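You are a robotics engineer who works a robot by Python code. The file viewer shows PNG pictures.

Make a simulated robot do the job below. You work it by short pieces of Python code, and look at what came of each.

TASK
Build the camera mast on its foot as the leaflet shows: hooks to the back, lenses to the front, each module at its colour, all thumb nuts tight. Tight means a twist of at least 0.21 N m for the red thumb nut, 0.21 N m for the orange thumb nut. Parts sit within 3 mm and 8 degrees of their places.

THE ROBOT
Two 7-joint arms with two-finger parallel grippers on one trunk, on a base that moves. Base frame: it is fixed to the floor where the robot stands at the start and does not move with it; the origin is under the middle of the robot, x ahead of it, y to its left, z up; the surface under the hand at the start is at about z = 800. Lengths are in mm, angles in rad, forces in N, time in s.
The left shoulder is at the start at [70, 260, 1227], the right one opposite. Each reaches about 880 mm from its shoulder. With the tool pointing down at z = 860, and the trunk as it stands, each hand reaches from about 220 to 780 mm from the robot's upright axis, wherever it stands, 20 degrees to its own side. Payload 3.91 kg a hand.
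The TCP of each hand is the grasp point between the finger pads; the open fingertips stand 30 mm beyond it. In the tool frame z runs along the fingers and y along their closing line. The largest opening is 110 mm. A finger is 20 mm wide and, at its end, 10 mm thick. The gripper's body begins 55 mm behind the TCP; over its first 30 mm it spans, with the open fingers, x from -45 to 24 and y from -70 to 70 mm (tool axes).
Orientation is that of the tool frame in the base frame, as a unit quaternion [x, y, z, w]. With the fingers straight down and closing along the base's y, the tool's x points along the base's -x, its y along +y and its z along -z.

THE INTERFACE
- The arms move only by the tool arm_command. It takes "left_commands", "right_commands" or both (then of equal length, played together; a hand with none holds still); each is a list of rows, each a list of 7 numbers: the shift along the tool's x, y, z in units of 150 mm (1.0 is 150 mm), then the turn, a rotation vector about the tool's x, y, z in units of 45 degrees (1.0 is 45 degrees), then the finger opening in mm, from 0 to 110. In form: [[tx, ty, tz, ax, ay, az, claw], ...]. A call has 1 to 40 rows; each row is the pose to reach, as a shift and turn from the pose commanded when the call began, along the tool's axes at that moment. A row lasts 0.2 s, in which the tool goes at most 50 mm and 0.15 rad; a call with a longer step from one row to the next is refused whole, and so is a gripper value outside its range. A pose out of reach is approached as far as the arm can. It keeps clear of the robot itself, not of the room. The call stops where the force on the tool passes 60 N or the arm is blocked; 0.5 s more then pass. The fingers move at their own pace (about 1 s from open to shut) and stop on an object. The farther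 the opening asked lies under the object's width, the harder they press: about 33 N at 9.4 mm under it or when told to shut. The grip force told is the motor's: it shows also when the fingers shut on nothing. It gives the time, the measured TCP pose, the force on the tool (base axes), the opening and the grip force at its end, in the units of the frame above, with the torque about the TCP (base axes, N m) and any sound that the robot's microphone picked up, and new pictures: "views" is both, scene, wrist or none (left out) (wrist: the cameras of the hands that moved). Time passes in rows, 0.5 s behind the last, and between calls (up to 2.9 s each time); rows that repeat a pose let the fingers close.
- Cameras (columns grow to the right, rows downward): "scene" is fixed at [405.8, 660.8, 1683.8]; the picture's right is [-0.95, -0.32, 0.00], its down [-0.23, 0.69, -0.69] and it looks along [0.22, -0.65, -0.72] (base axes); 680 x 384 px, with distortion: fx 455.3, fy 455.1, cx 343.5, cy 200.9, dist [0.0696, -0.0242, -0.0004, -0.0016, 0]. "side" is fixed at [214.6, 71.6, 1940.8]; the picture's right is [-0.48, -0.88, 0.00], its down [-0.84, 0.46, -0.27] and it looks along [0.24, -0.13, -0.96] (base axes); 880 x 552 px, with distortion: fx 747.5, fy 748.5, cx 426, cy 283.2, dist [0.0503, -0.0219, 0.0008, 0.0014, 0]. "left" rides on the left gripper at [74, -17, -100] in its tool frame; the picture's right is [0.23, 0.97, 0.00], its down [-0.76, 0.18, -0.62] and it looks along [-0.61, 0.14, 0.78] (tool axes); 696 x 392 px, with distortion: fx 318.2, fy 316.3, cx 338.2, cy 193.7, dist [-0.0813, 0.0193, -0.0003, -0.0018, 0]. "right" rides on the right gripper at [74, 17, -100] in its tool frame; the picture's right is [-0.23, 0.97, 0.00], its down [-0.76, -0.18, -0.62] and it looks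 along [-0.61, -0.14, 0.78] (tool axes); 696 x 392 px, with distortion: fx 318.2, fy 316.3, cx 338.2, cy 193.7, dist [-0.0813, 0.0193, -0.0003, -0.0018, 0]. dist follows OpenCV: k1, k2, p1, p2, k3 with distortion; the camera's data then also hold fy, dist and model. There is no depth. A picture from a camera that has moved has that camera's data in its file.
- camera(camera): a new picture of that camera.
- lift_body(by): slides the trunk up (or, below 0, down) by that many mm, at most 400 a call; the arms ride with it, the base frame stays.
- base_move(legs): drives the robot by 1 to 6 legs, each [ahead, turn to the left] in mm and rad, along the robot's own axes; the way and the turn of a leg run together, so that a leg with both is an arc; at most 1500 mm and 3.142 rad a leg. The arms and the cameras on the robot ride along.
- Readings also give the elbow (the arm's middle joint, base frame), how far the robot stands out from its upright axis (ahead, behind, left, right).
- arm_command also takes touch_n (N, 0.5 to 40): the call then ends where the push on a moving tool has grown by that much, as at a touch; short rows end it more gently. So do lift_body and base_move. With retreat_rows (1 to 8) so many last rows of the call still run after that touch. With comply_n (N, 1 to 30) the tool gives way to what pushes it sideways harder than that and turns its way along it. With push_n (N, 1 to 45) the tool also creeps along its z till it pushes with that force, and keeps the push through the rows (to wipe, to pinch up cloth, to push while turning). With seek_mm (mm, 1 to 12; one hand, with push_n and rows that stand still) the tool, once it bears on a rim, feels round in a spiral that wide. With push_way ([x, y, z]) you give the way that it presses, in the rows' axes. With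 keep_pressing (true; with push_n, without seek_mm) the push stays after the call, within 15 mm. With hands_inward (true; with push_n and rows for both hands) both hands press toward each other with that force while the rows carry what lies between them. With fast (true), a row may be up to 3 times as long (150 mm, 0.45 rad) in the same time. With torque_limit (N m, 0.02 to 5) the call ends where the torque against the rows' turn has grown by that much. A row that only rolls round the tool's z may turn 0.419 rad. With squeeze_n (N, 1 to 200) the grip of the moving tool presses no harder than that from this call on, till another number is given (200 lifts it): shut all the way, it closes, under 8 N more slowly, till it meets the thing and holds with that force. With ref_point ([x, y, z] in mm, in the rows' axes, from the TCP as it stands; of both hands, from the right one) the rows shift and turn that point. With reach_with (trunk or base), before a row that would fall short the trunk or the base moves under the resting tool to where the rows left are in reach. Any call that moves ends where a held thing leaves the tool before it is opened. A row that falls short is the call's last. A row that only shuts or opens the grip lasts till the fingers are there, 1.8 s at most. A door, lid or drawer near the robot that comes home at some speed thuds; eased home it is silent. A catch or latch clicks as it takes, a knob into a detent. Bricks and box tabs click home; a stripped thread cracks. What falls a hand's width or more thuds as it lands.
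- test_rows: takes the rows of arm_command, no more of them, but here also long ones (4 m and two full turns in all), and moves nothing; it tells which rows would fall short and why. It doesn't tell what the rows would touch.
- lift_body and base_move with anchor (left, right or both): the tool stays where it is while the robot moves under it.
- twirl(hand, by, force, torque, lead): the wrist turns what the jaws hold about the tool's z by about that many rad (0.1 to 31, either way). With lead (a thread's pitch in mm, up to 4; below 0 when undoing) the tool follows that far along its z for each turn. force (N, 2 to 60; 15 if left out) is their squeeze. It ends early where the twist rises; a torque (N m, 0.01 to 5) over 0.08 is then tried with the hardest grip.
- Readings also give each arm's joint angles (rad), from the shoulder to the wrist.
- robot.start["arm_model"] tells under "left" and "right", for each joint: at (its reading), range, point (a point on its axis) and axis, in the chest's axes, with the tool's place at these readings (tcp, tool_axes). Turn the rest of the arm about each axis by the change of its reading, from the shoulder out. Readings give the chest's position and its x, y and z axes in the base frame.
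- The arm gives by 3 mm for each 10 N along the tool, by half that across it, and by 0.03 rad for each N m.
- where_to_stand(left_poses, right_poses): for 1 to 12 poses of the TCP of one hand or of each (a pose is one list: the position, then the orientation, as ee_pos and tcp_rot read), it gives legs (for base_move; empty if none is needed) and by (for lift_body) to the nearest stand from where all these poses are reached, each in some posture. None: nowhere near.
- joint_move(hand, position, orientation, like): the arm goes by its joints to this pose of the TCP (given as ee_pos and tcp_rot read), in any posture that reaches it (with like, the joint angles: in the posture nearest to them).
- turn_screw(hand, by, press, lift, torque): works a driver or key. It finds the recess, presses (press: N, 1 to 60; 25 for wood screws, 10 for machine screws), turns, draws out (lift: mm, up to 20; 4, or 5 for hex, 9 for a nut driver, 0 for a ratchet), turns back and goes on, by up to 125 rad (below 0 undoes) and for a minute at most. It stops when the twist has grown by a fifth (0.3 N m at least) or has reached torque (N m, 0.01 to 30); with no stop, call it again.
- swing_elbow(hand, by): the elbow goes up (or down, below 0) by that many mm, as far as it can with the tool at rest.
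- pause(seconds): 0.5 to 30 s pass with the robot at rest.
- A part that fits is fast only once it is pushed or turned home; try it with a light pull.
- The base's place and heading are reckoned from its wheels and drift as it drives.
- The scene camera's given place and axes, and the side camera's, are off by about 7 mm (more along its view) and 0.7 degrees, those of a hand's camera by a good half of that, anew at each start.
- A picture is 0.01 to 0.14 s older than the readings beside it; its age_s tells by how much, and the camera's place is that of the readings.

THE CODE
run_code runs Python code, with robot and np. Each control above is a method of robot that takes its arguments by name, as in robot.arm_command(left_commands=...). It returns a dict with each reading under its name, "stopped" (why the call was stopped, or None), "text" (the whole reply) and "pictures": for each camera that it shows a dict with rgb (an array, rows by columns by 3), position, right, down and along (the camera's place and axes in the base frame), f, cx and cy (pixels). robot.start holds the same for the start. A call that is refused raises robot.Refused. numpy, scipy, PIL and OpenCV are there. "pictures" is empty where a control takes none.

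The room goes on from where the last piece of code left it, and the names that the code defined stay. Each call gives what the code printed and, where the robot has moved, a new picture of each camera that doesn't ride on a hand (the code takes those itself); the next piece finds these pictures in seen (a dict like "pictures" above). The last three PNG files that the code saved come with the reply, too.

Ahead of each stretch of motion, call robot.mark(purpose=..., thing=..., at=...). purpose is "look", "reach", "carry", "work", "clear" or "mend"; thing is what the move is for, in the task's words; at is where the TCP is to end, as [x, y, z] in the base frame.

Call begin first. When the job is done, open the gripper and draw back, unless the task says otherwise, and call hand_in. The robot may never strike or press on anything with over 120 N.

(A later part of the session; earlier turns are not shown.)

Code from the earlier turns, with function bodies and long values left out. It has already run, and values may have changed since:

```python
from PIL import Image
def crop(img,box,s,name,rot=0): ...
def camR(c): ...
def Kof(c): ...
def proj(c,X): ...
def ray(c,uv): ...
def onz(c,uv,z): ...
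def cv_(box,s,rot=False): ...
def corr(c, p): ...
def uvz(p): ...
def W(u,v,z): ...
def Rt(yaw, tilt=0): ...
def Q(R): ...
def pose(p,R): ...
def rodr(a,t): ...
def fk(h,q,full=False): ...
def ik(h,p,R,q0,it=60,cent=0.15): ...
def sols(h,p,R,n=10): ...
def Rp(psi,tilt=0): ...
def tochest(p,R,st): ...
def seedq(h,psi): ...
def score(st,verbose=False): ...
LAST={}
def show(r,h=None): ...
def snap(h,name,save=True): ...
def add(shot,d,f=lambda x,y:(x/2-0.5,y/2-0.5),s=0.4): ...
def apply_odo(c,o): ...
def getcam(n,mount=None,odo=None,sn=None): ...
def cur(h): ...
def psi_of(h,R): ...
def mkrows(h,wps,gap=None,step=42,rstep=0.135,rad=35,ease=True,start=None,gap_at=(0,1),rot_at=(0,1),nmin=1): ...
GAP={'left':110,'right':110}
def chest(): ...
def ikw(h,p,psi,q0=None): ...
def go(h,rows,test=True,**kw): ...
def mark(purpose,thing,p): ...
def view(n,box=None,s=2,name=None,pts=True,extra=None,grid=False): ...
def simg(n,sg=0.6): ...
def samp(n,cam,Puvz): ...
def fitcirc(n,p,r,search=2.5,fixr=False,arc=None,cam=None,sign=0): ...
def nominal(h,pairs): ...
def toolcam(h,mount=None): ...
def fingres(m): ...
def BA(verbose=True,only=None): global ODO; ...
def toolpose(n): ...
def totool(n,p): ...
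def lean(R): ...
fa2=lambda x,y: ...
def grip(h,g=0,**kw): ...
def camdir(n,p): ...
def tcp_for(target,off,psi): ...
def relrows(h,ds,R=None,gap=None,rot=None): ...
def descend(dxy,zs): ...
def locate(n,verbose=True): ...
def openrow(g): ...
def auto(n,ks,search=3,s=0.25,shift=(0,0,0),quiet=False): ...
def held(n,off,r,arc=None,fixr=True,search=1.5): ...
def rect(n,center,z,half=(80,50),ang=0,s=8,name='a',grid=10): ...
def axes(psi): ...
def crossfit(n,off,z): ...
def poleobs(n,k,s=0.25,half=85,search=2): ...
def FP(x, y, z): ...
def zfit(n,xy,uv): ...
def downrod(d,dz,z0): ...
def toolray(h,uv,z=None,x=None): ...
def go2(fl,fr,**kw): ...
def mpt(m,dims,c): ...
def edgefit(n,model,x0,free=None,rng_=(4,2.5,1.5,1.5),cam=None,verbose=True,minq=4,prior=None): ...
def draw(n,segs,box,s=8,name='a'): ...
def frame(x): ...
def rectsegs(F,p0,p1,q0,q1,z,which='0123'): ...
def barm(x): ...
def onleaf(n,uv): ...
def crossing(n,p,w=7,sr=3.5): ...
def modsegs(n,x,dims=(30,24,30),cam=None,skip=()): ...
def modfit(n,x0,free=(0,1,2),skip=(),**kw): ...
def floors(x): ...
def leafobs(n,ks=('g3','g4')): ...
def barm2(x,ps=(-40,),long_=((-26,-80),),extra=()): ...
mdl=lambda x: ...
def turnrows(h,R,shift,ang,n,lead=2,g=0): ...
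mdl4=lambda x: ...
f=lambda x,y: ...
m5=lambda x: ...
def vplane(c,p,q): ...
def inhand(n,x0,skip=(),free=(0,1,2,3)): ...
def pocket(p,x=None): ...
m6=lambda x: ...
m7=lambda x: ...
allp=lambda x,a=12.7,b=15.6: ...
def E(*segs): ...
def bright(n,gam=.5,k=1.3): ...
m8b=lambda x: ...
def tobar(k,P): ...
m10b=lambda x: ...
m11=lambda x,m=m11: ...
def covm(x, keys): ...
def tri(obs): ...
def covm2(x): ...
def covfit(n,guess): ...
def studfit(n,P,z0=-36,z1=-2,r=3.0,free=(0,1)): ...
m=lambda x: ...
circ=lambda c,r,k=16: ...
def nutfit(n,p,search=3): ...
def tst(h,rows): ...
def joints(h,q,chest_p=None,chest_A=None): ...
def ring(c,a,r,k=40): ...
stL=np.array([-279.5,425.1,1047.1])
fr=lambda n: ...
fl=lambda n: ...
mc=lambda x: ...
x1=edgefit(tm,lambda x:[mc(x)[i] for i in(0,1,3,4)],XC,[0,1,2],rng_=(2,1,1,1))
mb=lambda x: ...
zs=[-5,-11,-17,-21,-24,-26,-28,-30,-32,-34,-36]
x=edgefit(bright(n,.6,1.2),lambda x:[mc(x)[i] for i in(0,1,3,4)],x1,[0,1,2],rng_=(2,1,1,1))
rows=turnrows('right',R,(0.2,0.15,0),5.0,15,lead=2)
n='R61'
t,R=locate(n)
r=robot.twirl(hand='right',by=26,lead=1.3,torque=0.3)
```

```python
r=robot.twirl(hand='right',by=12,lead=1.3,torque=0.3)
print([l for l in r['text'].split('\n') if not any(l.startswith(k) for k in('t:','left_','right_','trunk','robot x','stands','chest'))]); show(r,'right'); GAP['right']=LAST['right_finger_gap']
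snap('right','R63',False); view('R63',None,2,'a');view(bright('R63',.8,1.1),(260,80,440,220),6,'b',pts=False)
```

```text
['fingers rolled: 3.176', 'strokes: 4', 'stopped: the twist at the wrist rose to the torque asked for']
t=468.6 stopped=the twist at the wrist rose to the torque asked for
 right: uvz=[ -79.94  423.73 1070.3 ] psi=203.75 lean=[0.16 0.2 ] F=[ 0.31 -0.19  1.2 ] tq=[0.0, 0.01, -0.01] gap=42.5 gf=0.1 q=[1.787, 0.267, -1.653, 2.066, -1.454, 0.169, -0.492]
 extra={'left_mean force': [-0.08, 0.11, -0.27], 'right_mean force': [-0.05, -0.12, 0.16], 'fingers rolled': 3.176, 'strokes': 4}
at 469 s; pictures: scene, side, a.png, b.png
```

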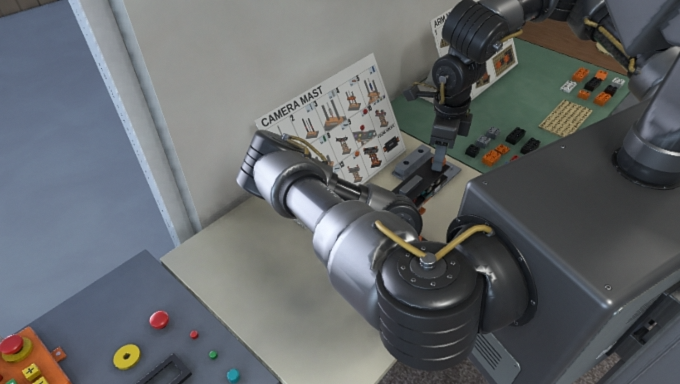

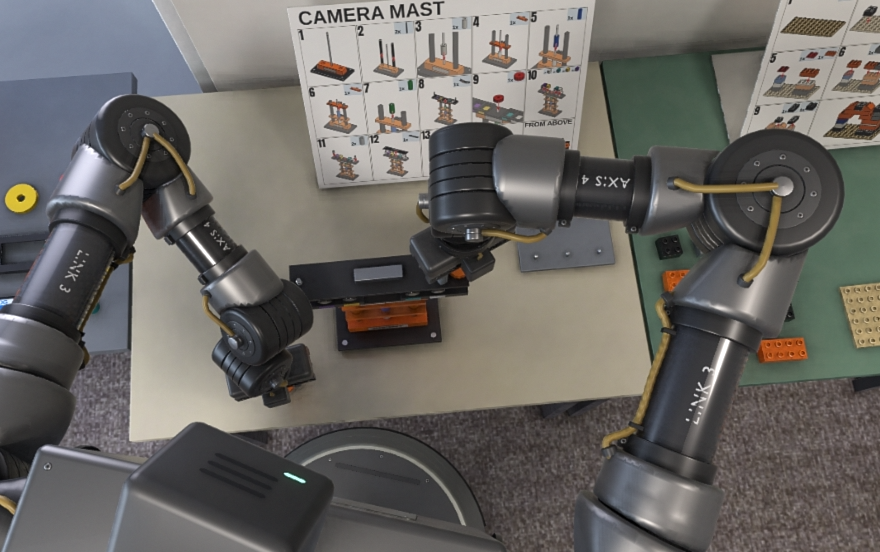

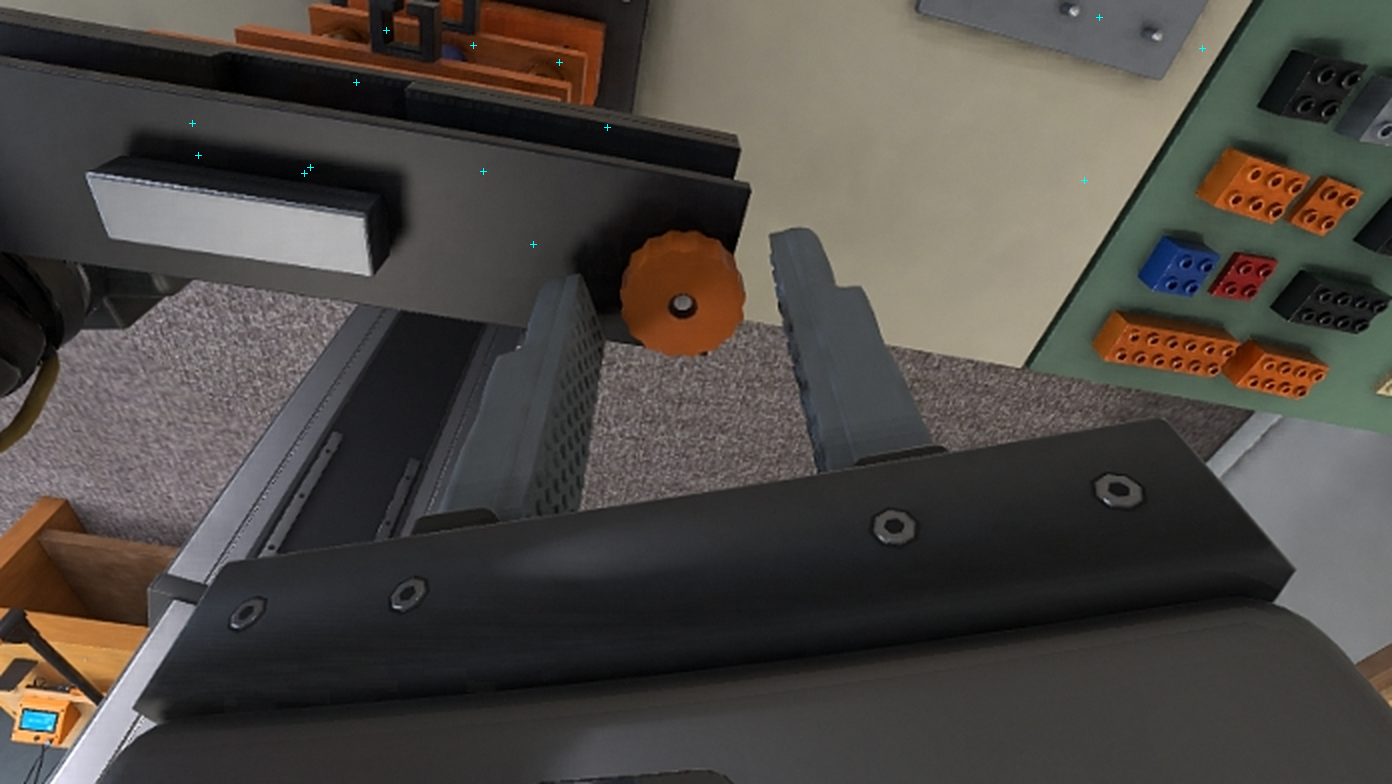

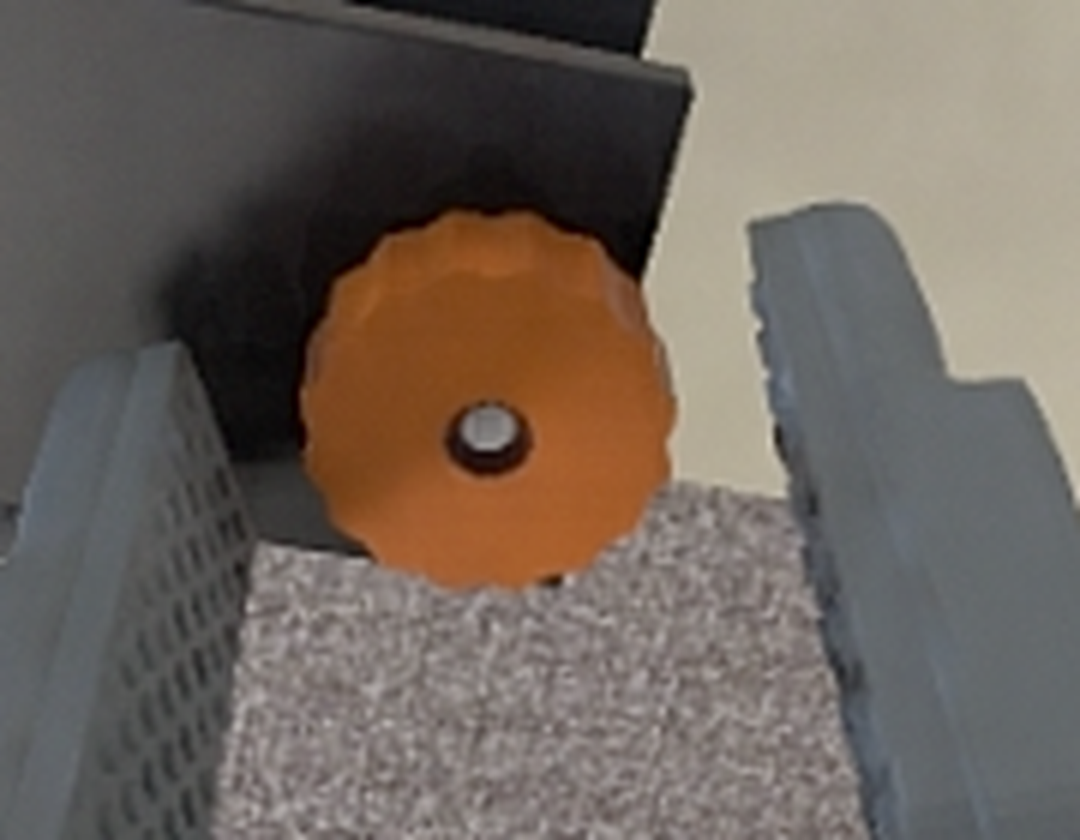

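```python
tr,Rr=toolpose('R63');tl,Rl=toolpose('L49')
tl=tl+np.array([0,-.7,0])
offM=np.array([-0.2,0.1,37.7]);tg=tcp_for(stL+(0,0,24),offM,285);print(tg)
fr=lambda n:mkrows('right',[(tr[0],tr[1],1125),(130,420,1125)],gap=(42.5,70),gap_at=(.2,.9),start=(tr,Rr),rad=35,nmin=n)
fl=lambda n:mkrows('left',[(tl[0],tl[1],895),(-370,390,945),(-378,440,1122),(tg[0],tg[1],1122),(*tg,285)],start=(tl,Rl),rot_at=(.25,.9),rad=35,nmin=n)
mark('carry','orange thumb nut (left)',tg)
r=go2(fl,fr)
if r:
    snap('left','L50',False);n='L50'
    view(n,None,2,'a',extra={'s':stL})
```

```text
[-279.67  424.95 1108.8 ]
t=473.7 stopped=None
 left: uvz=[-279.04  423.48 1108.1 ] psi=-74.92 lean=[-0.06  0.15] F=[ 0.13 -0.27  0.5 ] tq=[0.01, -0.01, 0.02] gap=26.7 gf=32.9 q=[2.323, 0.122, -2.168, 2.3, -0.745, 0.281, 2.635]
 right: uvz=[ 130.75  419.44 1126.1 ] psi=203.75 lean=[0.46 0.08] F=[-0.57  0.29  0.5 ] tq=[-0.01, 0.0, -0.03] gap=70.4 gf=0.1 q=[2.143, 0.681, -2.072, 1.965, -1.299, 0.351, -1.072]
 extra={"left joints allow a turn about the tool's z of": [5.585, -0.349], "right joints allow a turn about the tool's z of": [4.014, -1.92]}
at 474 s; pictures: scene, side, a.png
```

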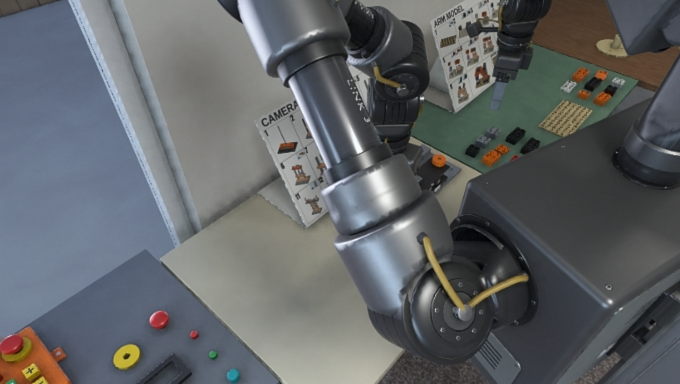

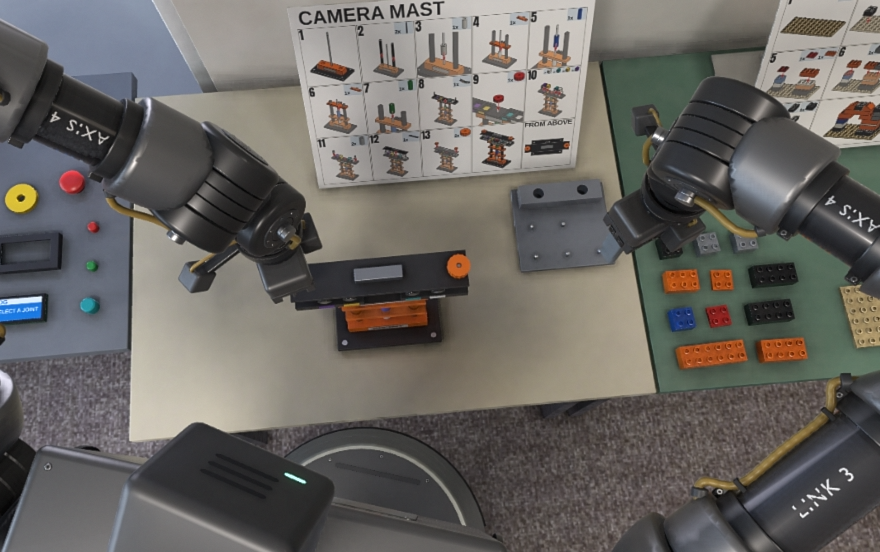

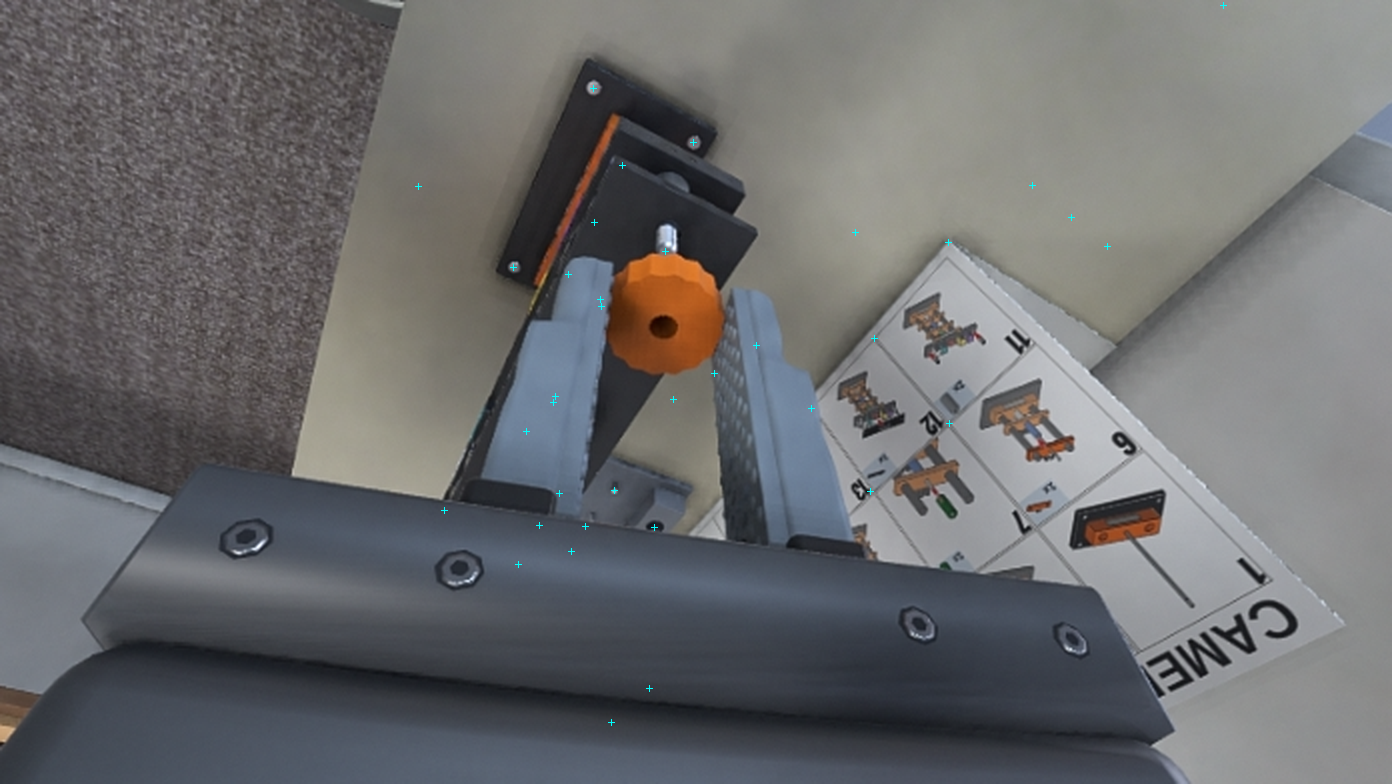

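```python
auto(n,['scrFL','scrBL','scrFR']);leafobs(n);t,R=locate(n)
mcl=lambda x:E(((-111.7,-22),(-111.7,22)),((-110,23.9),(-88,23.9)),((-50,23.9),(40,23.9)),((-110,-23.7),(-80,-23.7)))(x)+[(frame(x)(-111.65,2,-30.3),frame(x)(-111.65,22,-30.3)),(frame(x)(-110,23.8,-30.3),frame(x)(-100,23.8,-30.3))]
tm=bright(n,.6,1.2)
x=edgefit(tm,lambda x:mcl(x)[:4],[-179.6,425,-.45,1033.6],[0,1,2],rng_=(1.5,1,1,1));print('cover hole',frame(x)(-100,0,0))
xb_=edgefit(tm,lambda x:mcl(x)[4:],[-179.5,424.8,-.38,1033.5],[0,1],rng_=(1.5,1,1,1));print('bar stud',frame(xb_)(-100,0,0))
sL=np.r_[frame(xb_)(-100,0,0)[:2],1047.1]
ms=studfit(n,sL,z0=-11,z1=-2);y=edgefit(n,ms,[sL[0],sL[1],2.9],[1,2],rng_=(1.2,1,1))
cn=held(n,(-.2,0,23.2),3.25,fixr=False);print(t+uvz(R@(totool(n,cn)+(0,0,14.5))),lean(R))
draw(tm,mcl(x)[:4]+mcl(xb_)[4:]+ms(y)+circ(np.r_[y[:2],1047.1],2,8)+circ(cn,3.25,8)+circ(frame(x)(-100,0,0),3.5,12),(275,55,395,190),8,'a')
```

```text
L50 scrFL d [-0.33  0.28] r 3.85 q 10.4 [593.78  87.9 ] 
L50 scrBL d [-0.26  0.21] r 3.97 q 9.1 [694.23 142.55] 
L50 scrFR d [-0.56  0.53] r 4.04 q 9.3 [514.41 266.94] 
L50 res [[-0.0, 0.0], [-0.0, -0.0], [-0.2, -0.1], [0.0, -0.0], [1.3, 0.2]] tool [-279.53  424.69 1109.38] [ 0.05 -0.02] 285.08
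tmp fit [-179.46  425.51   -0.17 1033.6 ] n 92 / 94 med 0.12
cover hole [-279.46  425.8  1033.6 ]
tmp fit [-179.56  424.41   -0.38 1033.5 ] n 15 / 16 med 0.07
bar stud [-279.56  425.08 1033.5 ]
L50 fit [-279.56  425.17    2.67] n 6 / 6 med 0.02
held (-0.2, 0, 23.2) -> [-0.12  0.02 23.2 ] r 3.29 q 7.2 [-279.39  424.73 1086.18]
[-279.38  424.73 1071.68] [ 0.05 -0.02]
at 474 s; pictures: a.png
```

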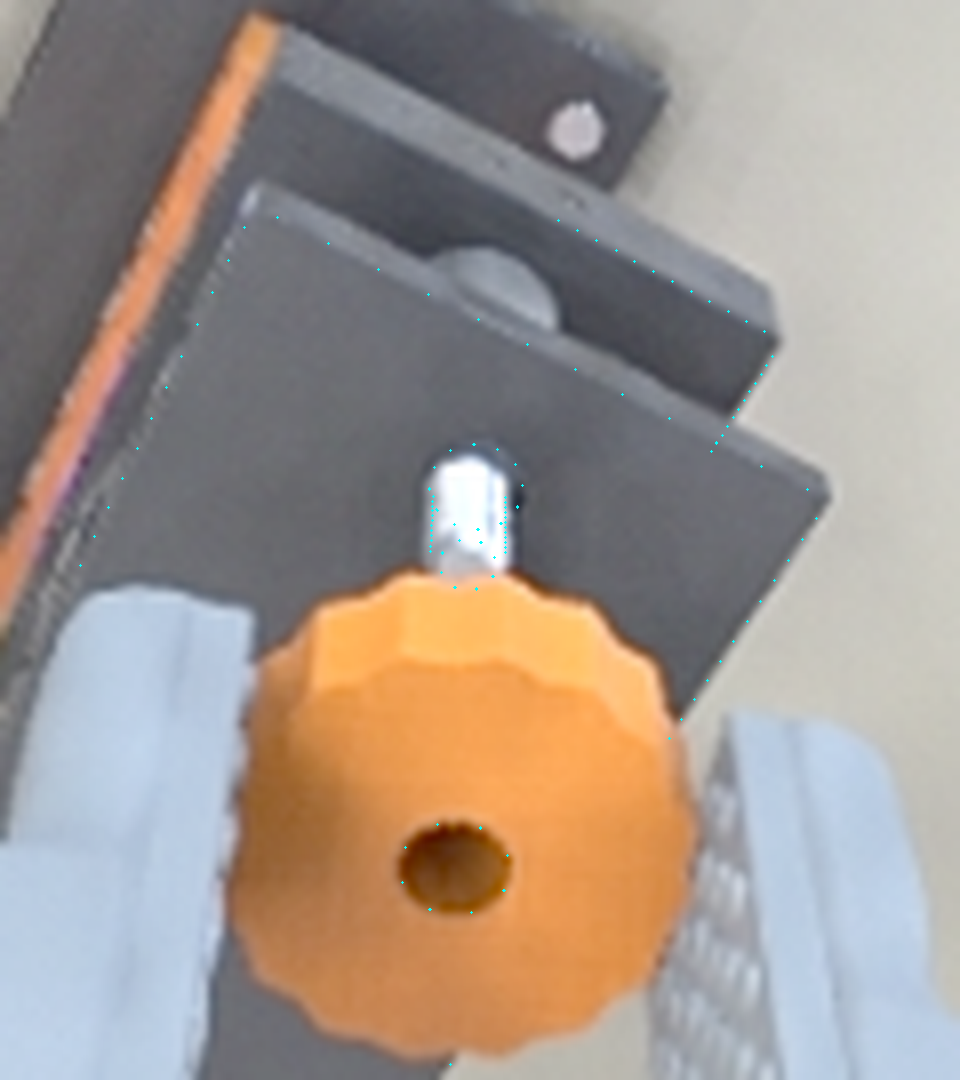

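```python
mark('carry','orange thumb nut (left)',(-279.5,425,1076.5))
zs=[-5,-11,-17,-21,-24,-26,-28,-30,-32,-34,-36]
rows=relrows('left',[(-0.05,0.3,z) for z in zs],R)
r=go('left',rows,touch_n=4)
snap('left','L51',False);n='L51'
auto(n,['scrFL','scrBL','scrFR']);leafobs(n);t,R=locate(n)
cn=held(n,(-.2,0,23.2),3.25,fixr=False)
view(bright(n,.8,1.1),(220,20,480,220),4.5,'a',pts=False)
```

```text
t=475.8 stopped=stopped in row 7 (left hand): the force on the tool changed by as much as was asked; the commanded pose now lies on the row's line, as far along as the tool got
 left: uvz=[-279.44  423.4  1083.1 ] psi=-74.92 lean=[-0.16  0.2 ] F=[-1.17  1.33 -0.7 ] tq=[0.06, -0.03, -0.04] gap=26.7 gf=32.3 q=[2.26, 0.099, -2.187, 2.297, -0.752, 0.215, 2.635]
 extra={"left joints allow a turn about the tool's z of": [5.585, -0.349], 'stopped in row 7 (left hand)': "the force on the tool changed by as much as was asked; the commanded pose now lies on the row's line, as far along as the tool got"}
["left joints allow a turn about the tool's z of: [5.585, -0.349]", "stopped in row 7 (left hand): the force on the tool changed by as much as was asked; the commanded pose now lies on the row's line, as far along as the tool got"]
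L51 scrFL d [1.37 0.73] r 3.84 q 10.6 [589.04  98.71] 
L51 scrBL d [1.46 0.78] r 4.01 q 8.9 [694.95 155.6 ] 
L51 scrFR d [1.66 0.82] r 3.79 q 8.4 [506.68 284.59] 
L51 res [[-0.0, 0.0], [-0.1, -0.0], [-0.1, -0.1], [-0.0, 0.0], [0.8, 0.3]] tool [-278.72  424.5  1085.35] [-0.14  0.07] 285.05
held (-0.2, 0, 23.2) -> [-0.12  0.03 23.2 ] r 3.29 q 7.1 [-278.67  424.59 1062.15]
at 476 s; pictures: scene, side, a.png
```

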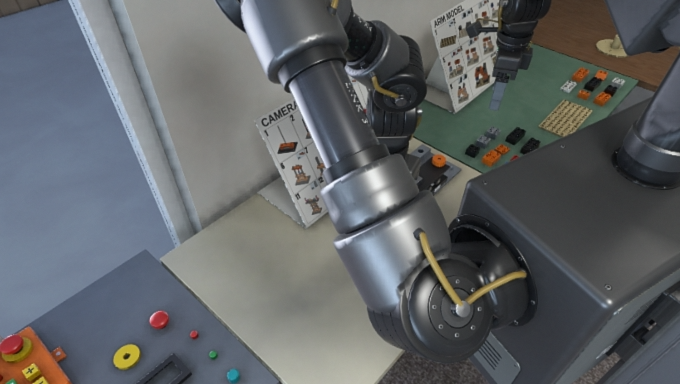

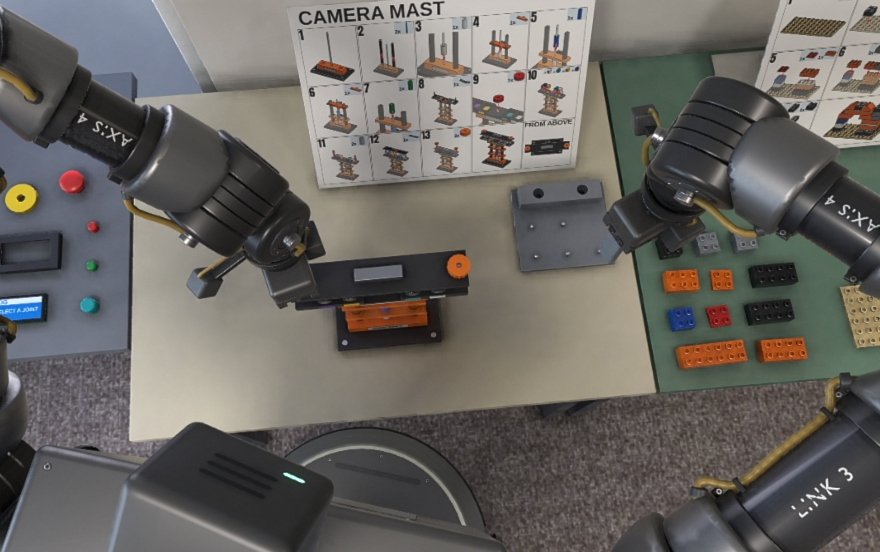

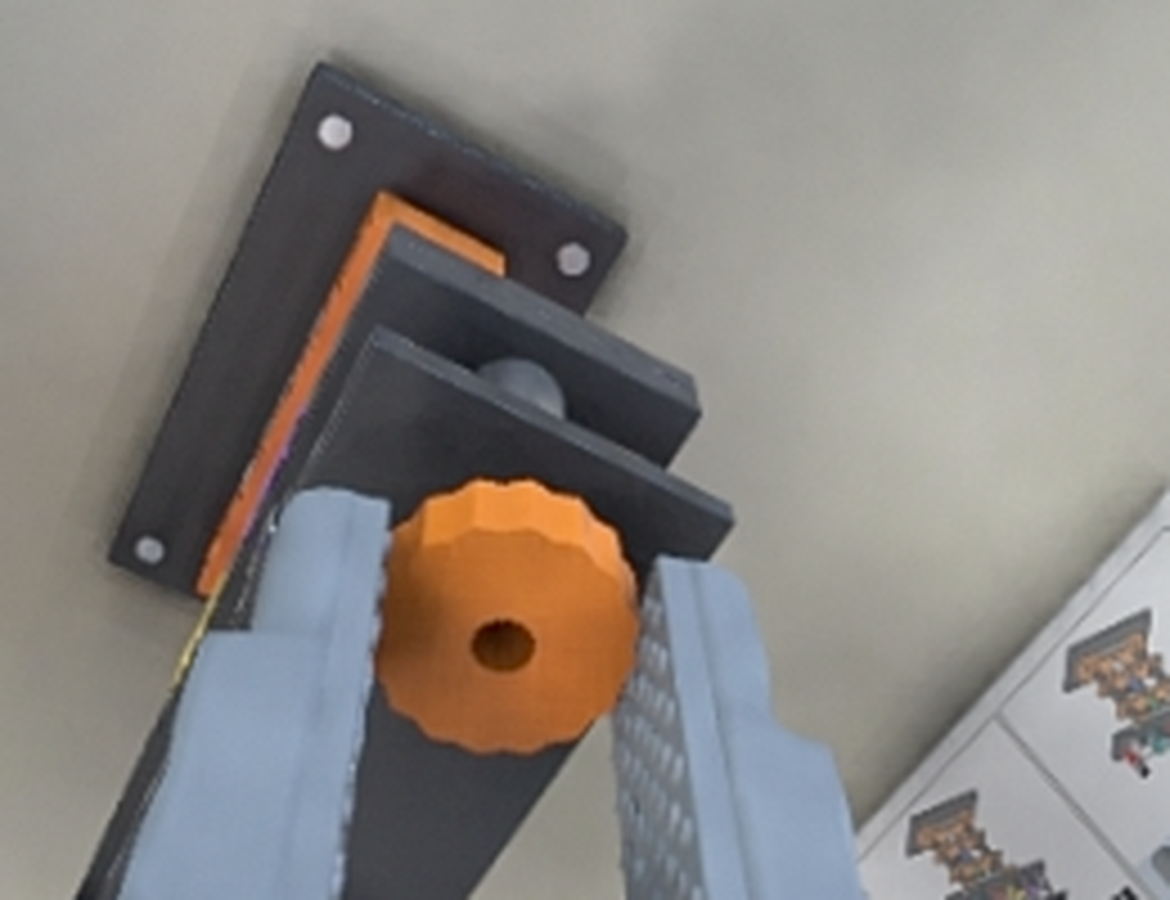

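```python
mark('work','orange thumb nut (left)',(-279.5,425,1075.5))
rows=turnrows('left',R,(-0.65,0.55,0),5.0,15,lead=5)
r=go('left',rows,push_n=4,torque_limit=0.15)
snap('left','L52',False);n='L52'
view(n,None,2,'a')
leafobs(n);t,R=locate(n)
cn=held(n,(-.2,0,23.2),3.25,fixr=False)
```

```text
t=480.3 stopped=None
 left: uvz=[-278.58  423.91 1075.4 ] psi=-1.70 lean=[-0.2  -0.16] F=[ 0.32 -1.4   5.5 ] tq=[0.05, 0.04, 0.01] gap=26.7 gf=32.8 q=[2.14, 0.155, -2.058, 2.293, -0.922, 0.192, -2.377]
 extra={"left joints allow a turn about the tool's z of": [0.524, -5.236]}
["left joints allow a turn about the tool's z of: [0.524, -5.236]"]
L52 res [[0.1, 0.0], [-0.2, -0.0]] tool [-279.37  424.81 1077.02] [-0.06 -0.17] -1.82
held (-0.2, 0, 23.2) -> [-0.06  0.01 23.2 ] r 3.27 q 7.2 [-279.41  424.8  1053.82]
at 480 s; pictures: scene, side, a.png
```

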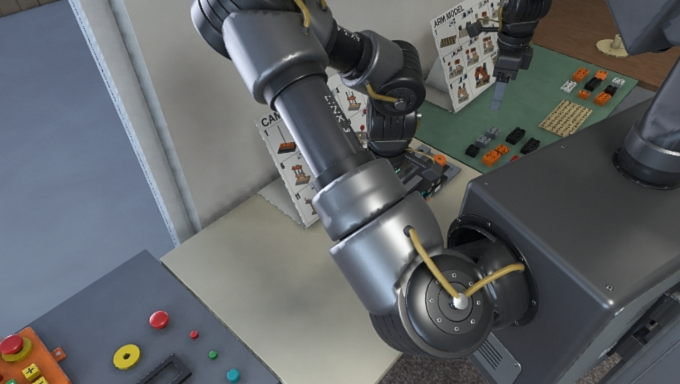

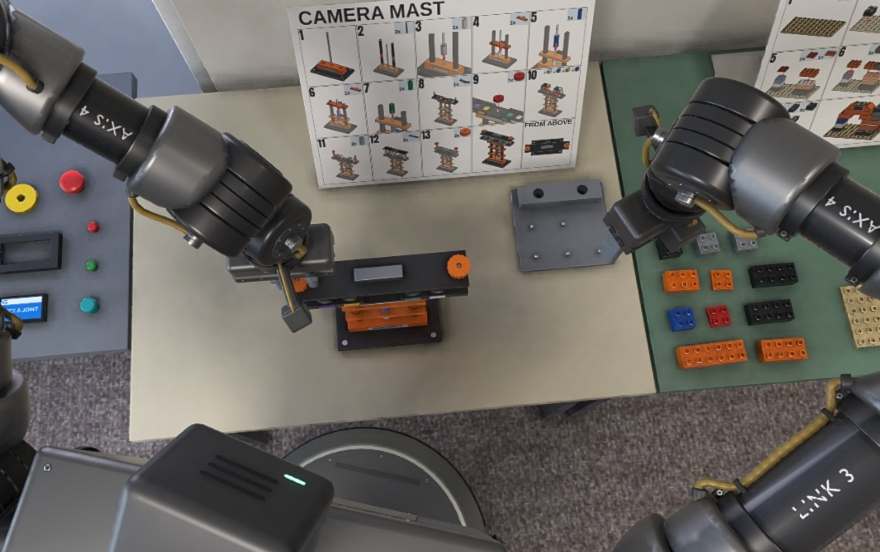

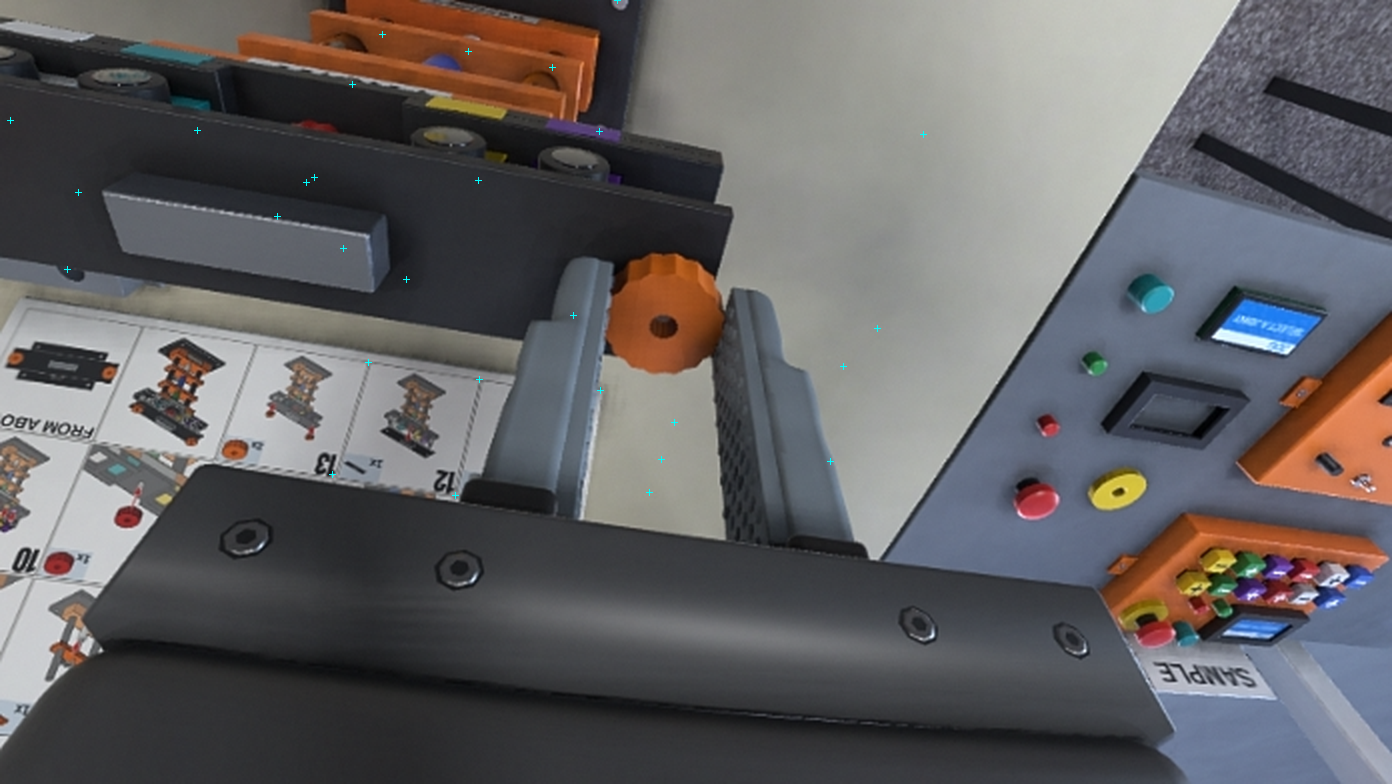

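```python
mark('work','orange thumb nut (left)',(-279.5,425,1071))
r=robot.twirl(hand='left',by=28,lead=1.3,torque=0.3)
print([l for l in r['text'].split('\n') if not any(l.startswith(k) for k in('t:','left_','right_','trunk','robot x','stands','chest'))]); show(r,'left'); GAP['left']=LAST['left_finger_gap']
snap('left','L53',False); view(bright('L53',.8,1.1),(240,90,420,230),6,'b',pts=False)
```

```text
['fingers rolled: 19.024', 'strokes: 7']
t=547.9 stopped=None
 left: uvz=[-278.76  425.26 1071.9 ] psi=-12.29 lean=[-0.76 -0.43] F=[-0.1  -0.49  0.1 ] tq=[0.01, -0.01, 0.0] gap=42.4 gf=0.1 q=[1.782, 0.237, -1.593, 2.279, -1.461, 0.187, -2.573]
 extra={'left_mean force': [-0.29, 0.19, -0.08], 'right_mean force': [0.0, -0.01, -0.06], 'fingers rolled': 19.024, 'strokes': 7}
at 548 s; pictures: scene, side, b.png
```

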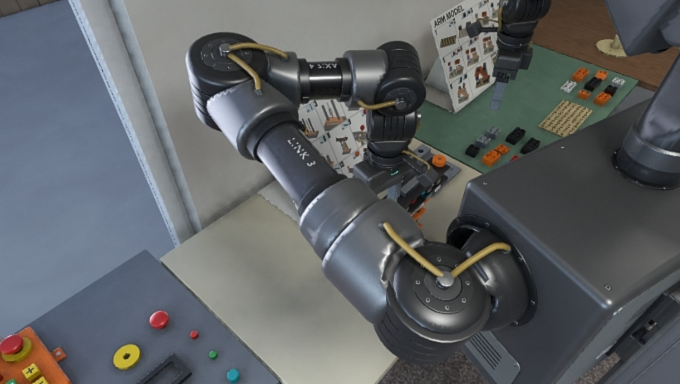

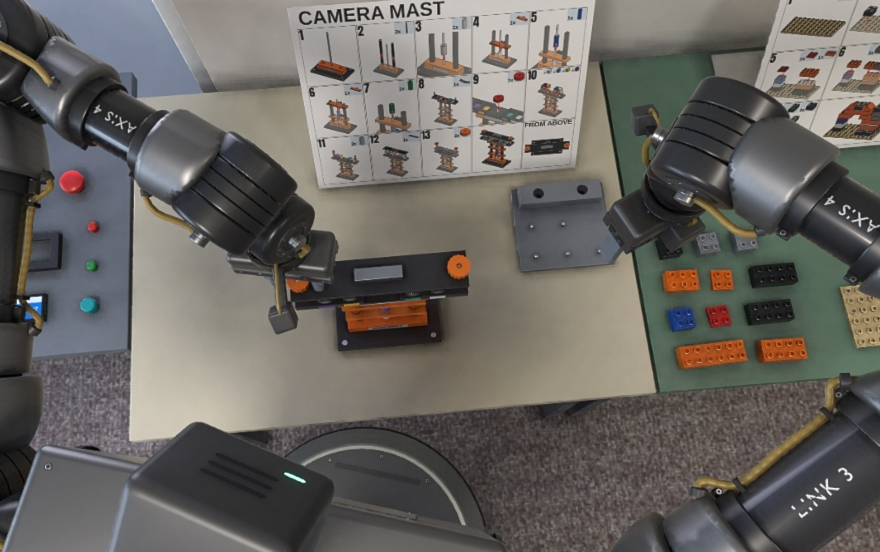

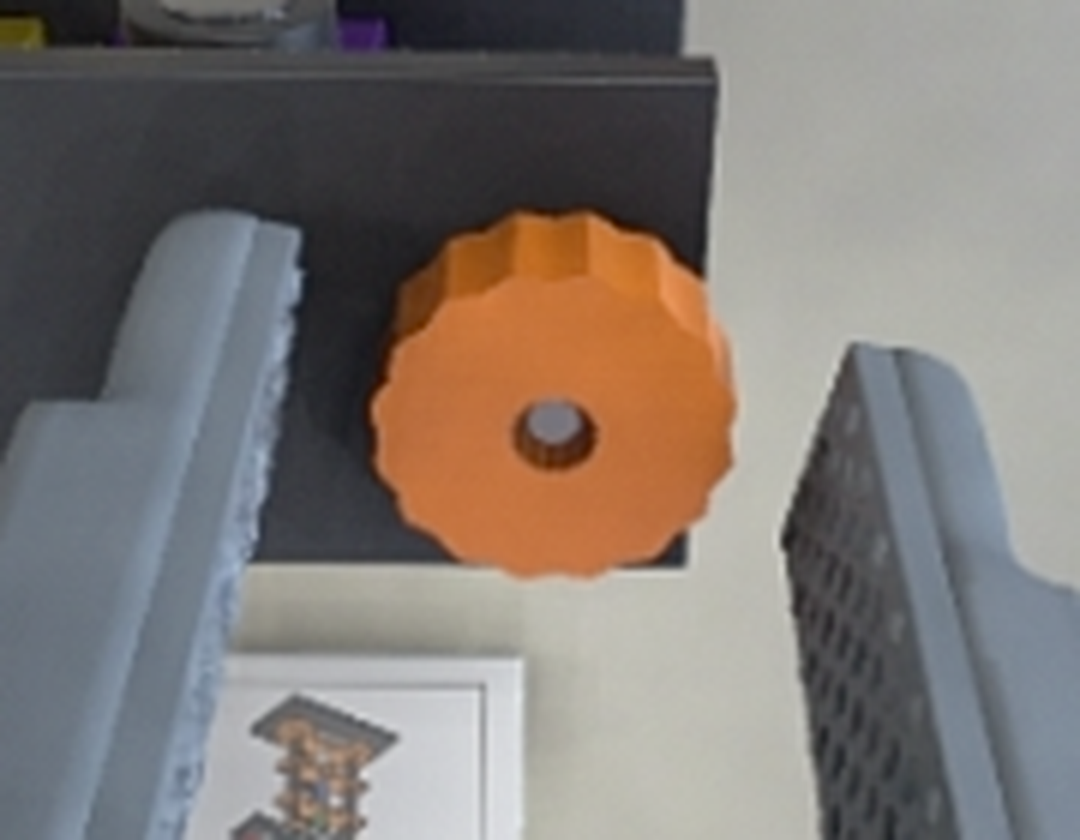

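```python
r=robot.twirl(hand='left',by=12,lead=1.3,torque=0.3)
print([l for l in r['text'].split('\n') if not any(l.startswith(k) for k in('t:','left_','right_','trunk','robot x','stands','chest'))]); show(r,'left'); GAP['left']=LAST['left_finger_gap']
snap('left','L54',False); view('L54',None,2,'a',pts=False);view(bright('L54',.8,1.1),(240,90,420,230),6,'b',pts=False)
```

```text
['fingers rolled: 3.176', 'strokes: 4', 'stopped: the twist at the wrist rose to the torque asked for']
t=581.2 stopped=the twist at the wrist rose to the torque asked for
 left: uvz=[-277.58  425.81 1070.8 ] psi=156.59 lean=[-0.68 -0.7 ] F=[ 0.85 -0.16  0.4 ] tq=[0.0, -0.03, -0.03] gap=42.3 gf=0.1 q=[1.763, 0.243, -1.576, 2.272, -1.48, 0.187, 0.365]
 extra={'left_mean force': [-0.06, 0.04, 0.05], 'right_mean force': [0.0, 0.24, 0.17], 'fingers rolled': 3.176, 'strokes': 4}
at 581 s; pictures: scene, side, a.png, b.png
```

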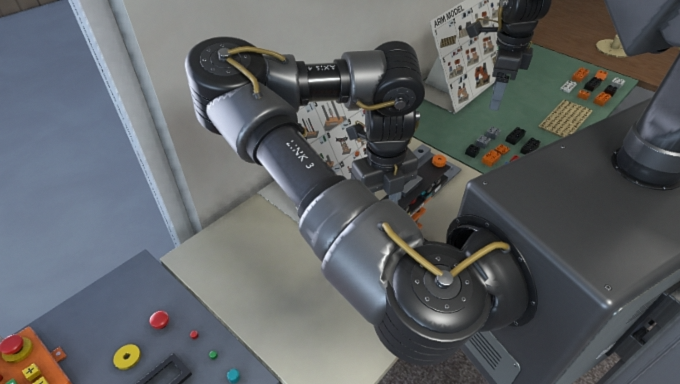

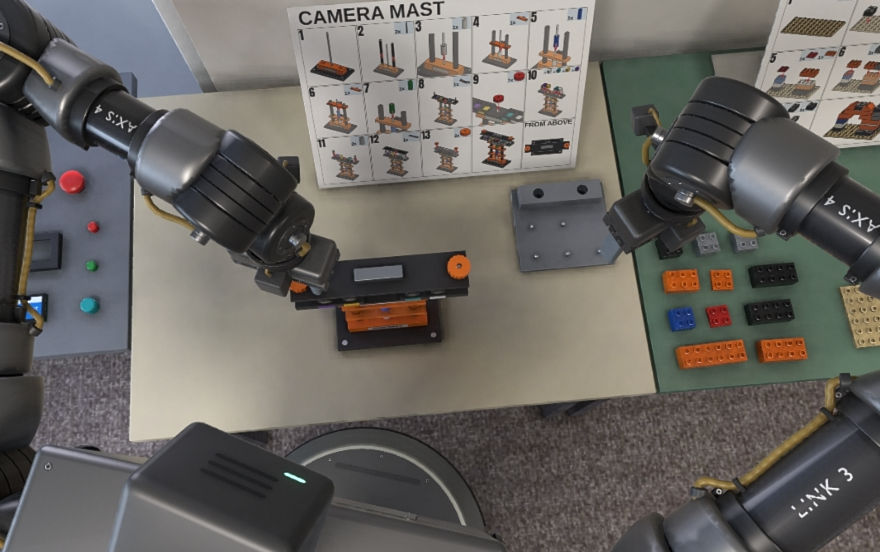

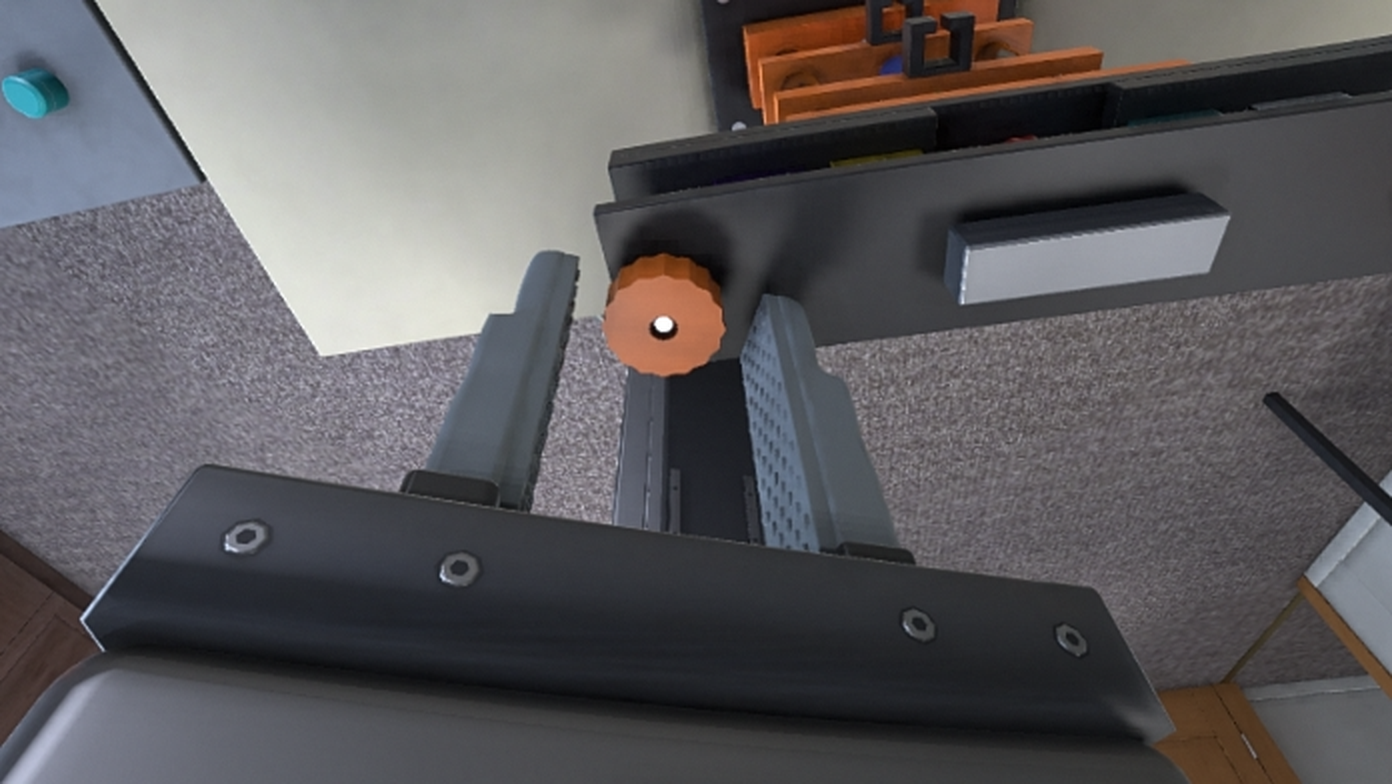

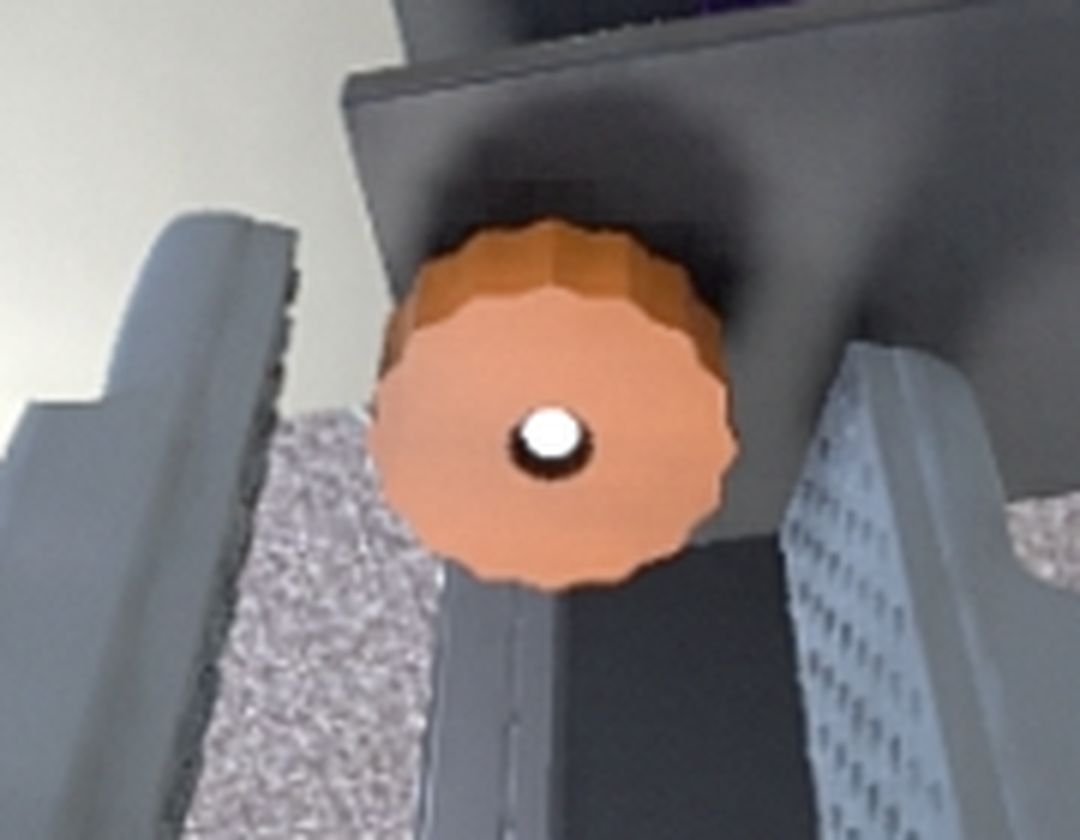

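```python
t,R=toolpose('L54')
mark('clear','orange thumb nut (left)',(-430,540,1135))
rows=mkrows('left',[(t[0],t[1],1130),(-430,540,1135)],gap=(42.3,70),gap_at=(.2,.9),start=(t,R),rad=32)
r=go('left',rows)
snap('left','L55',False);snap('right','R64',False)
view('L55',None,2,'a',pts=False)
sd=robot.camera(camera='side')['pictures']['side'];sc=robot.camera(camera='scene')['pictures']['scene']
Image.fromarray(sd['rgb']).crop((270,225,490,365)).resize((1320,840),Image.LANCZOS).save('b.png')
Image.fromarray(sc['rgb']).crop((340,135,480,260)).resize((1120,1000),Image.LANCZOS).save('c.png')
```

```text
t=583.4 stopped=None
 left: uvz=[-430.13  541.87 1134.4 ] psi=156.49 lean=[-0.56 -0.69] F=[ 0.64 -0.91  0.5 ] tq=[0.0, 0.0, 0.0] gap=69.3 gf=0.1 q=[2.232, 0.675, -2.093, 2.176, -1.225, 0.38, -0.244]
 extra={"left joints allow a turn about the tool's z of": [2.793, -3.142]}
["left joints allow a turn about the tool's z of: [2.793, -3.142]"]
at 583 s; pictures: scene, side, a.png, b.png, c.png
```

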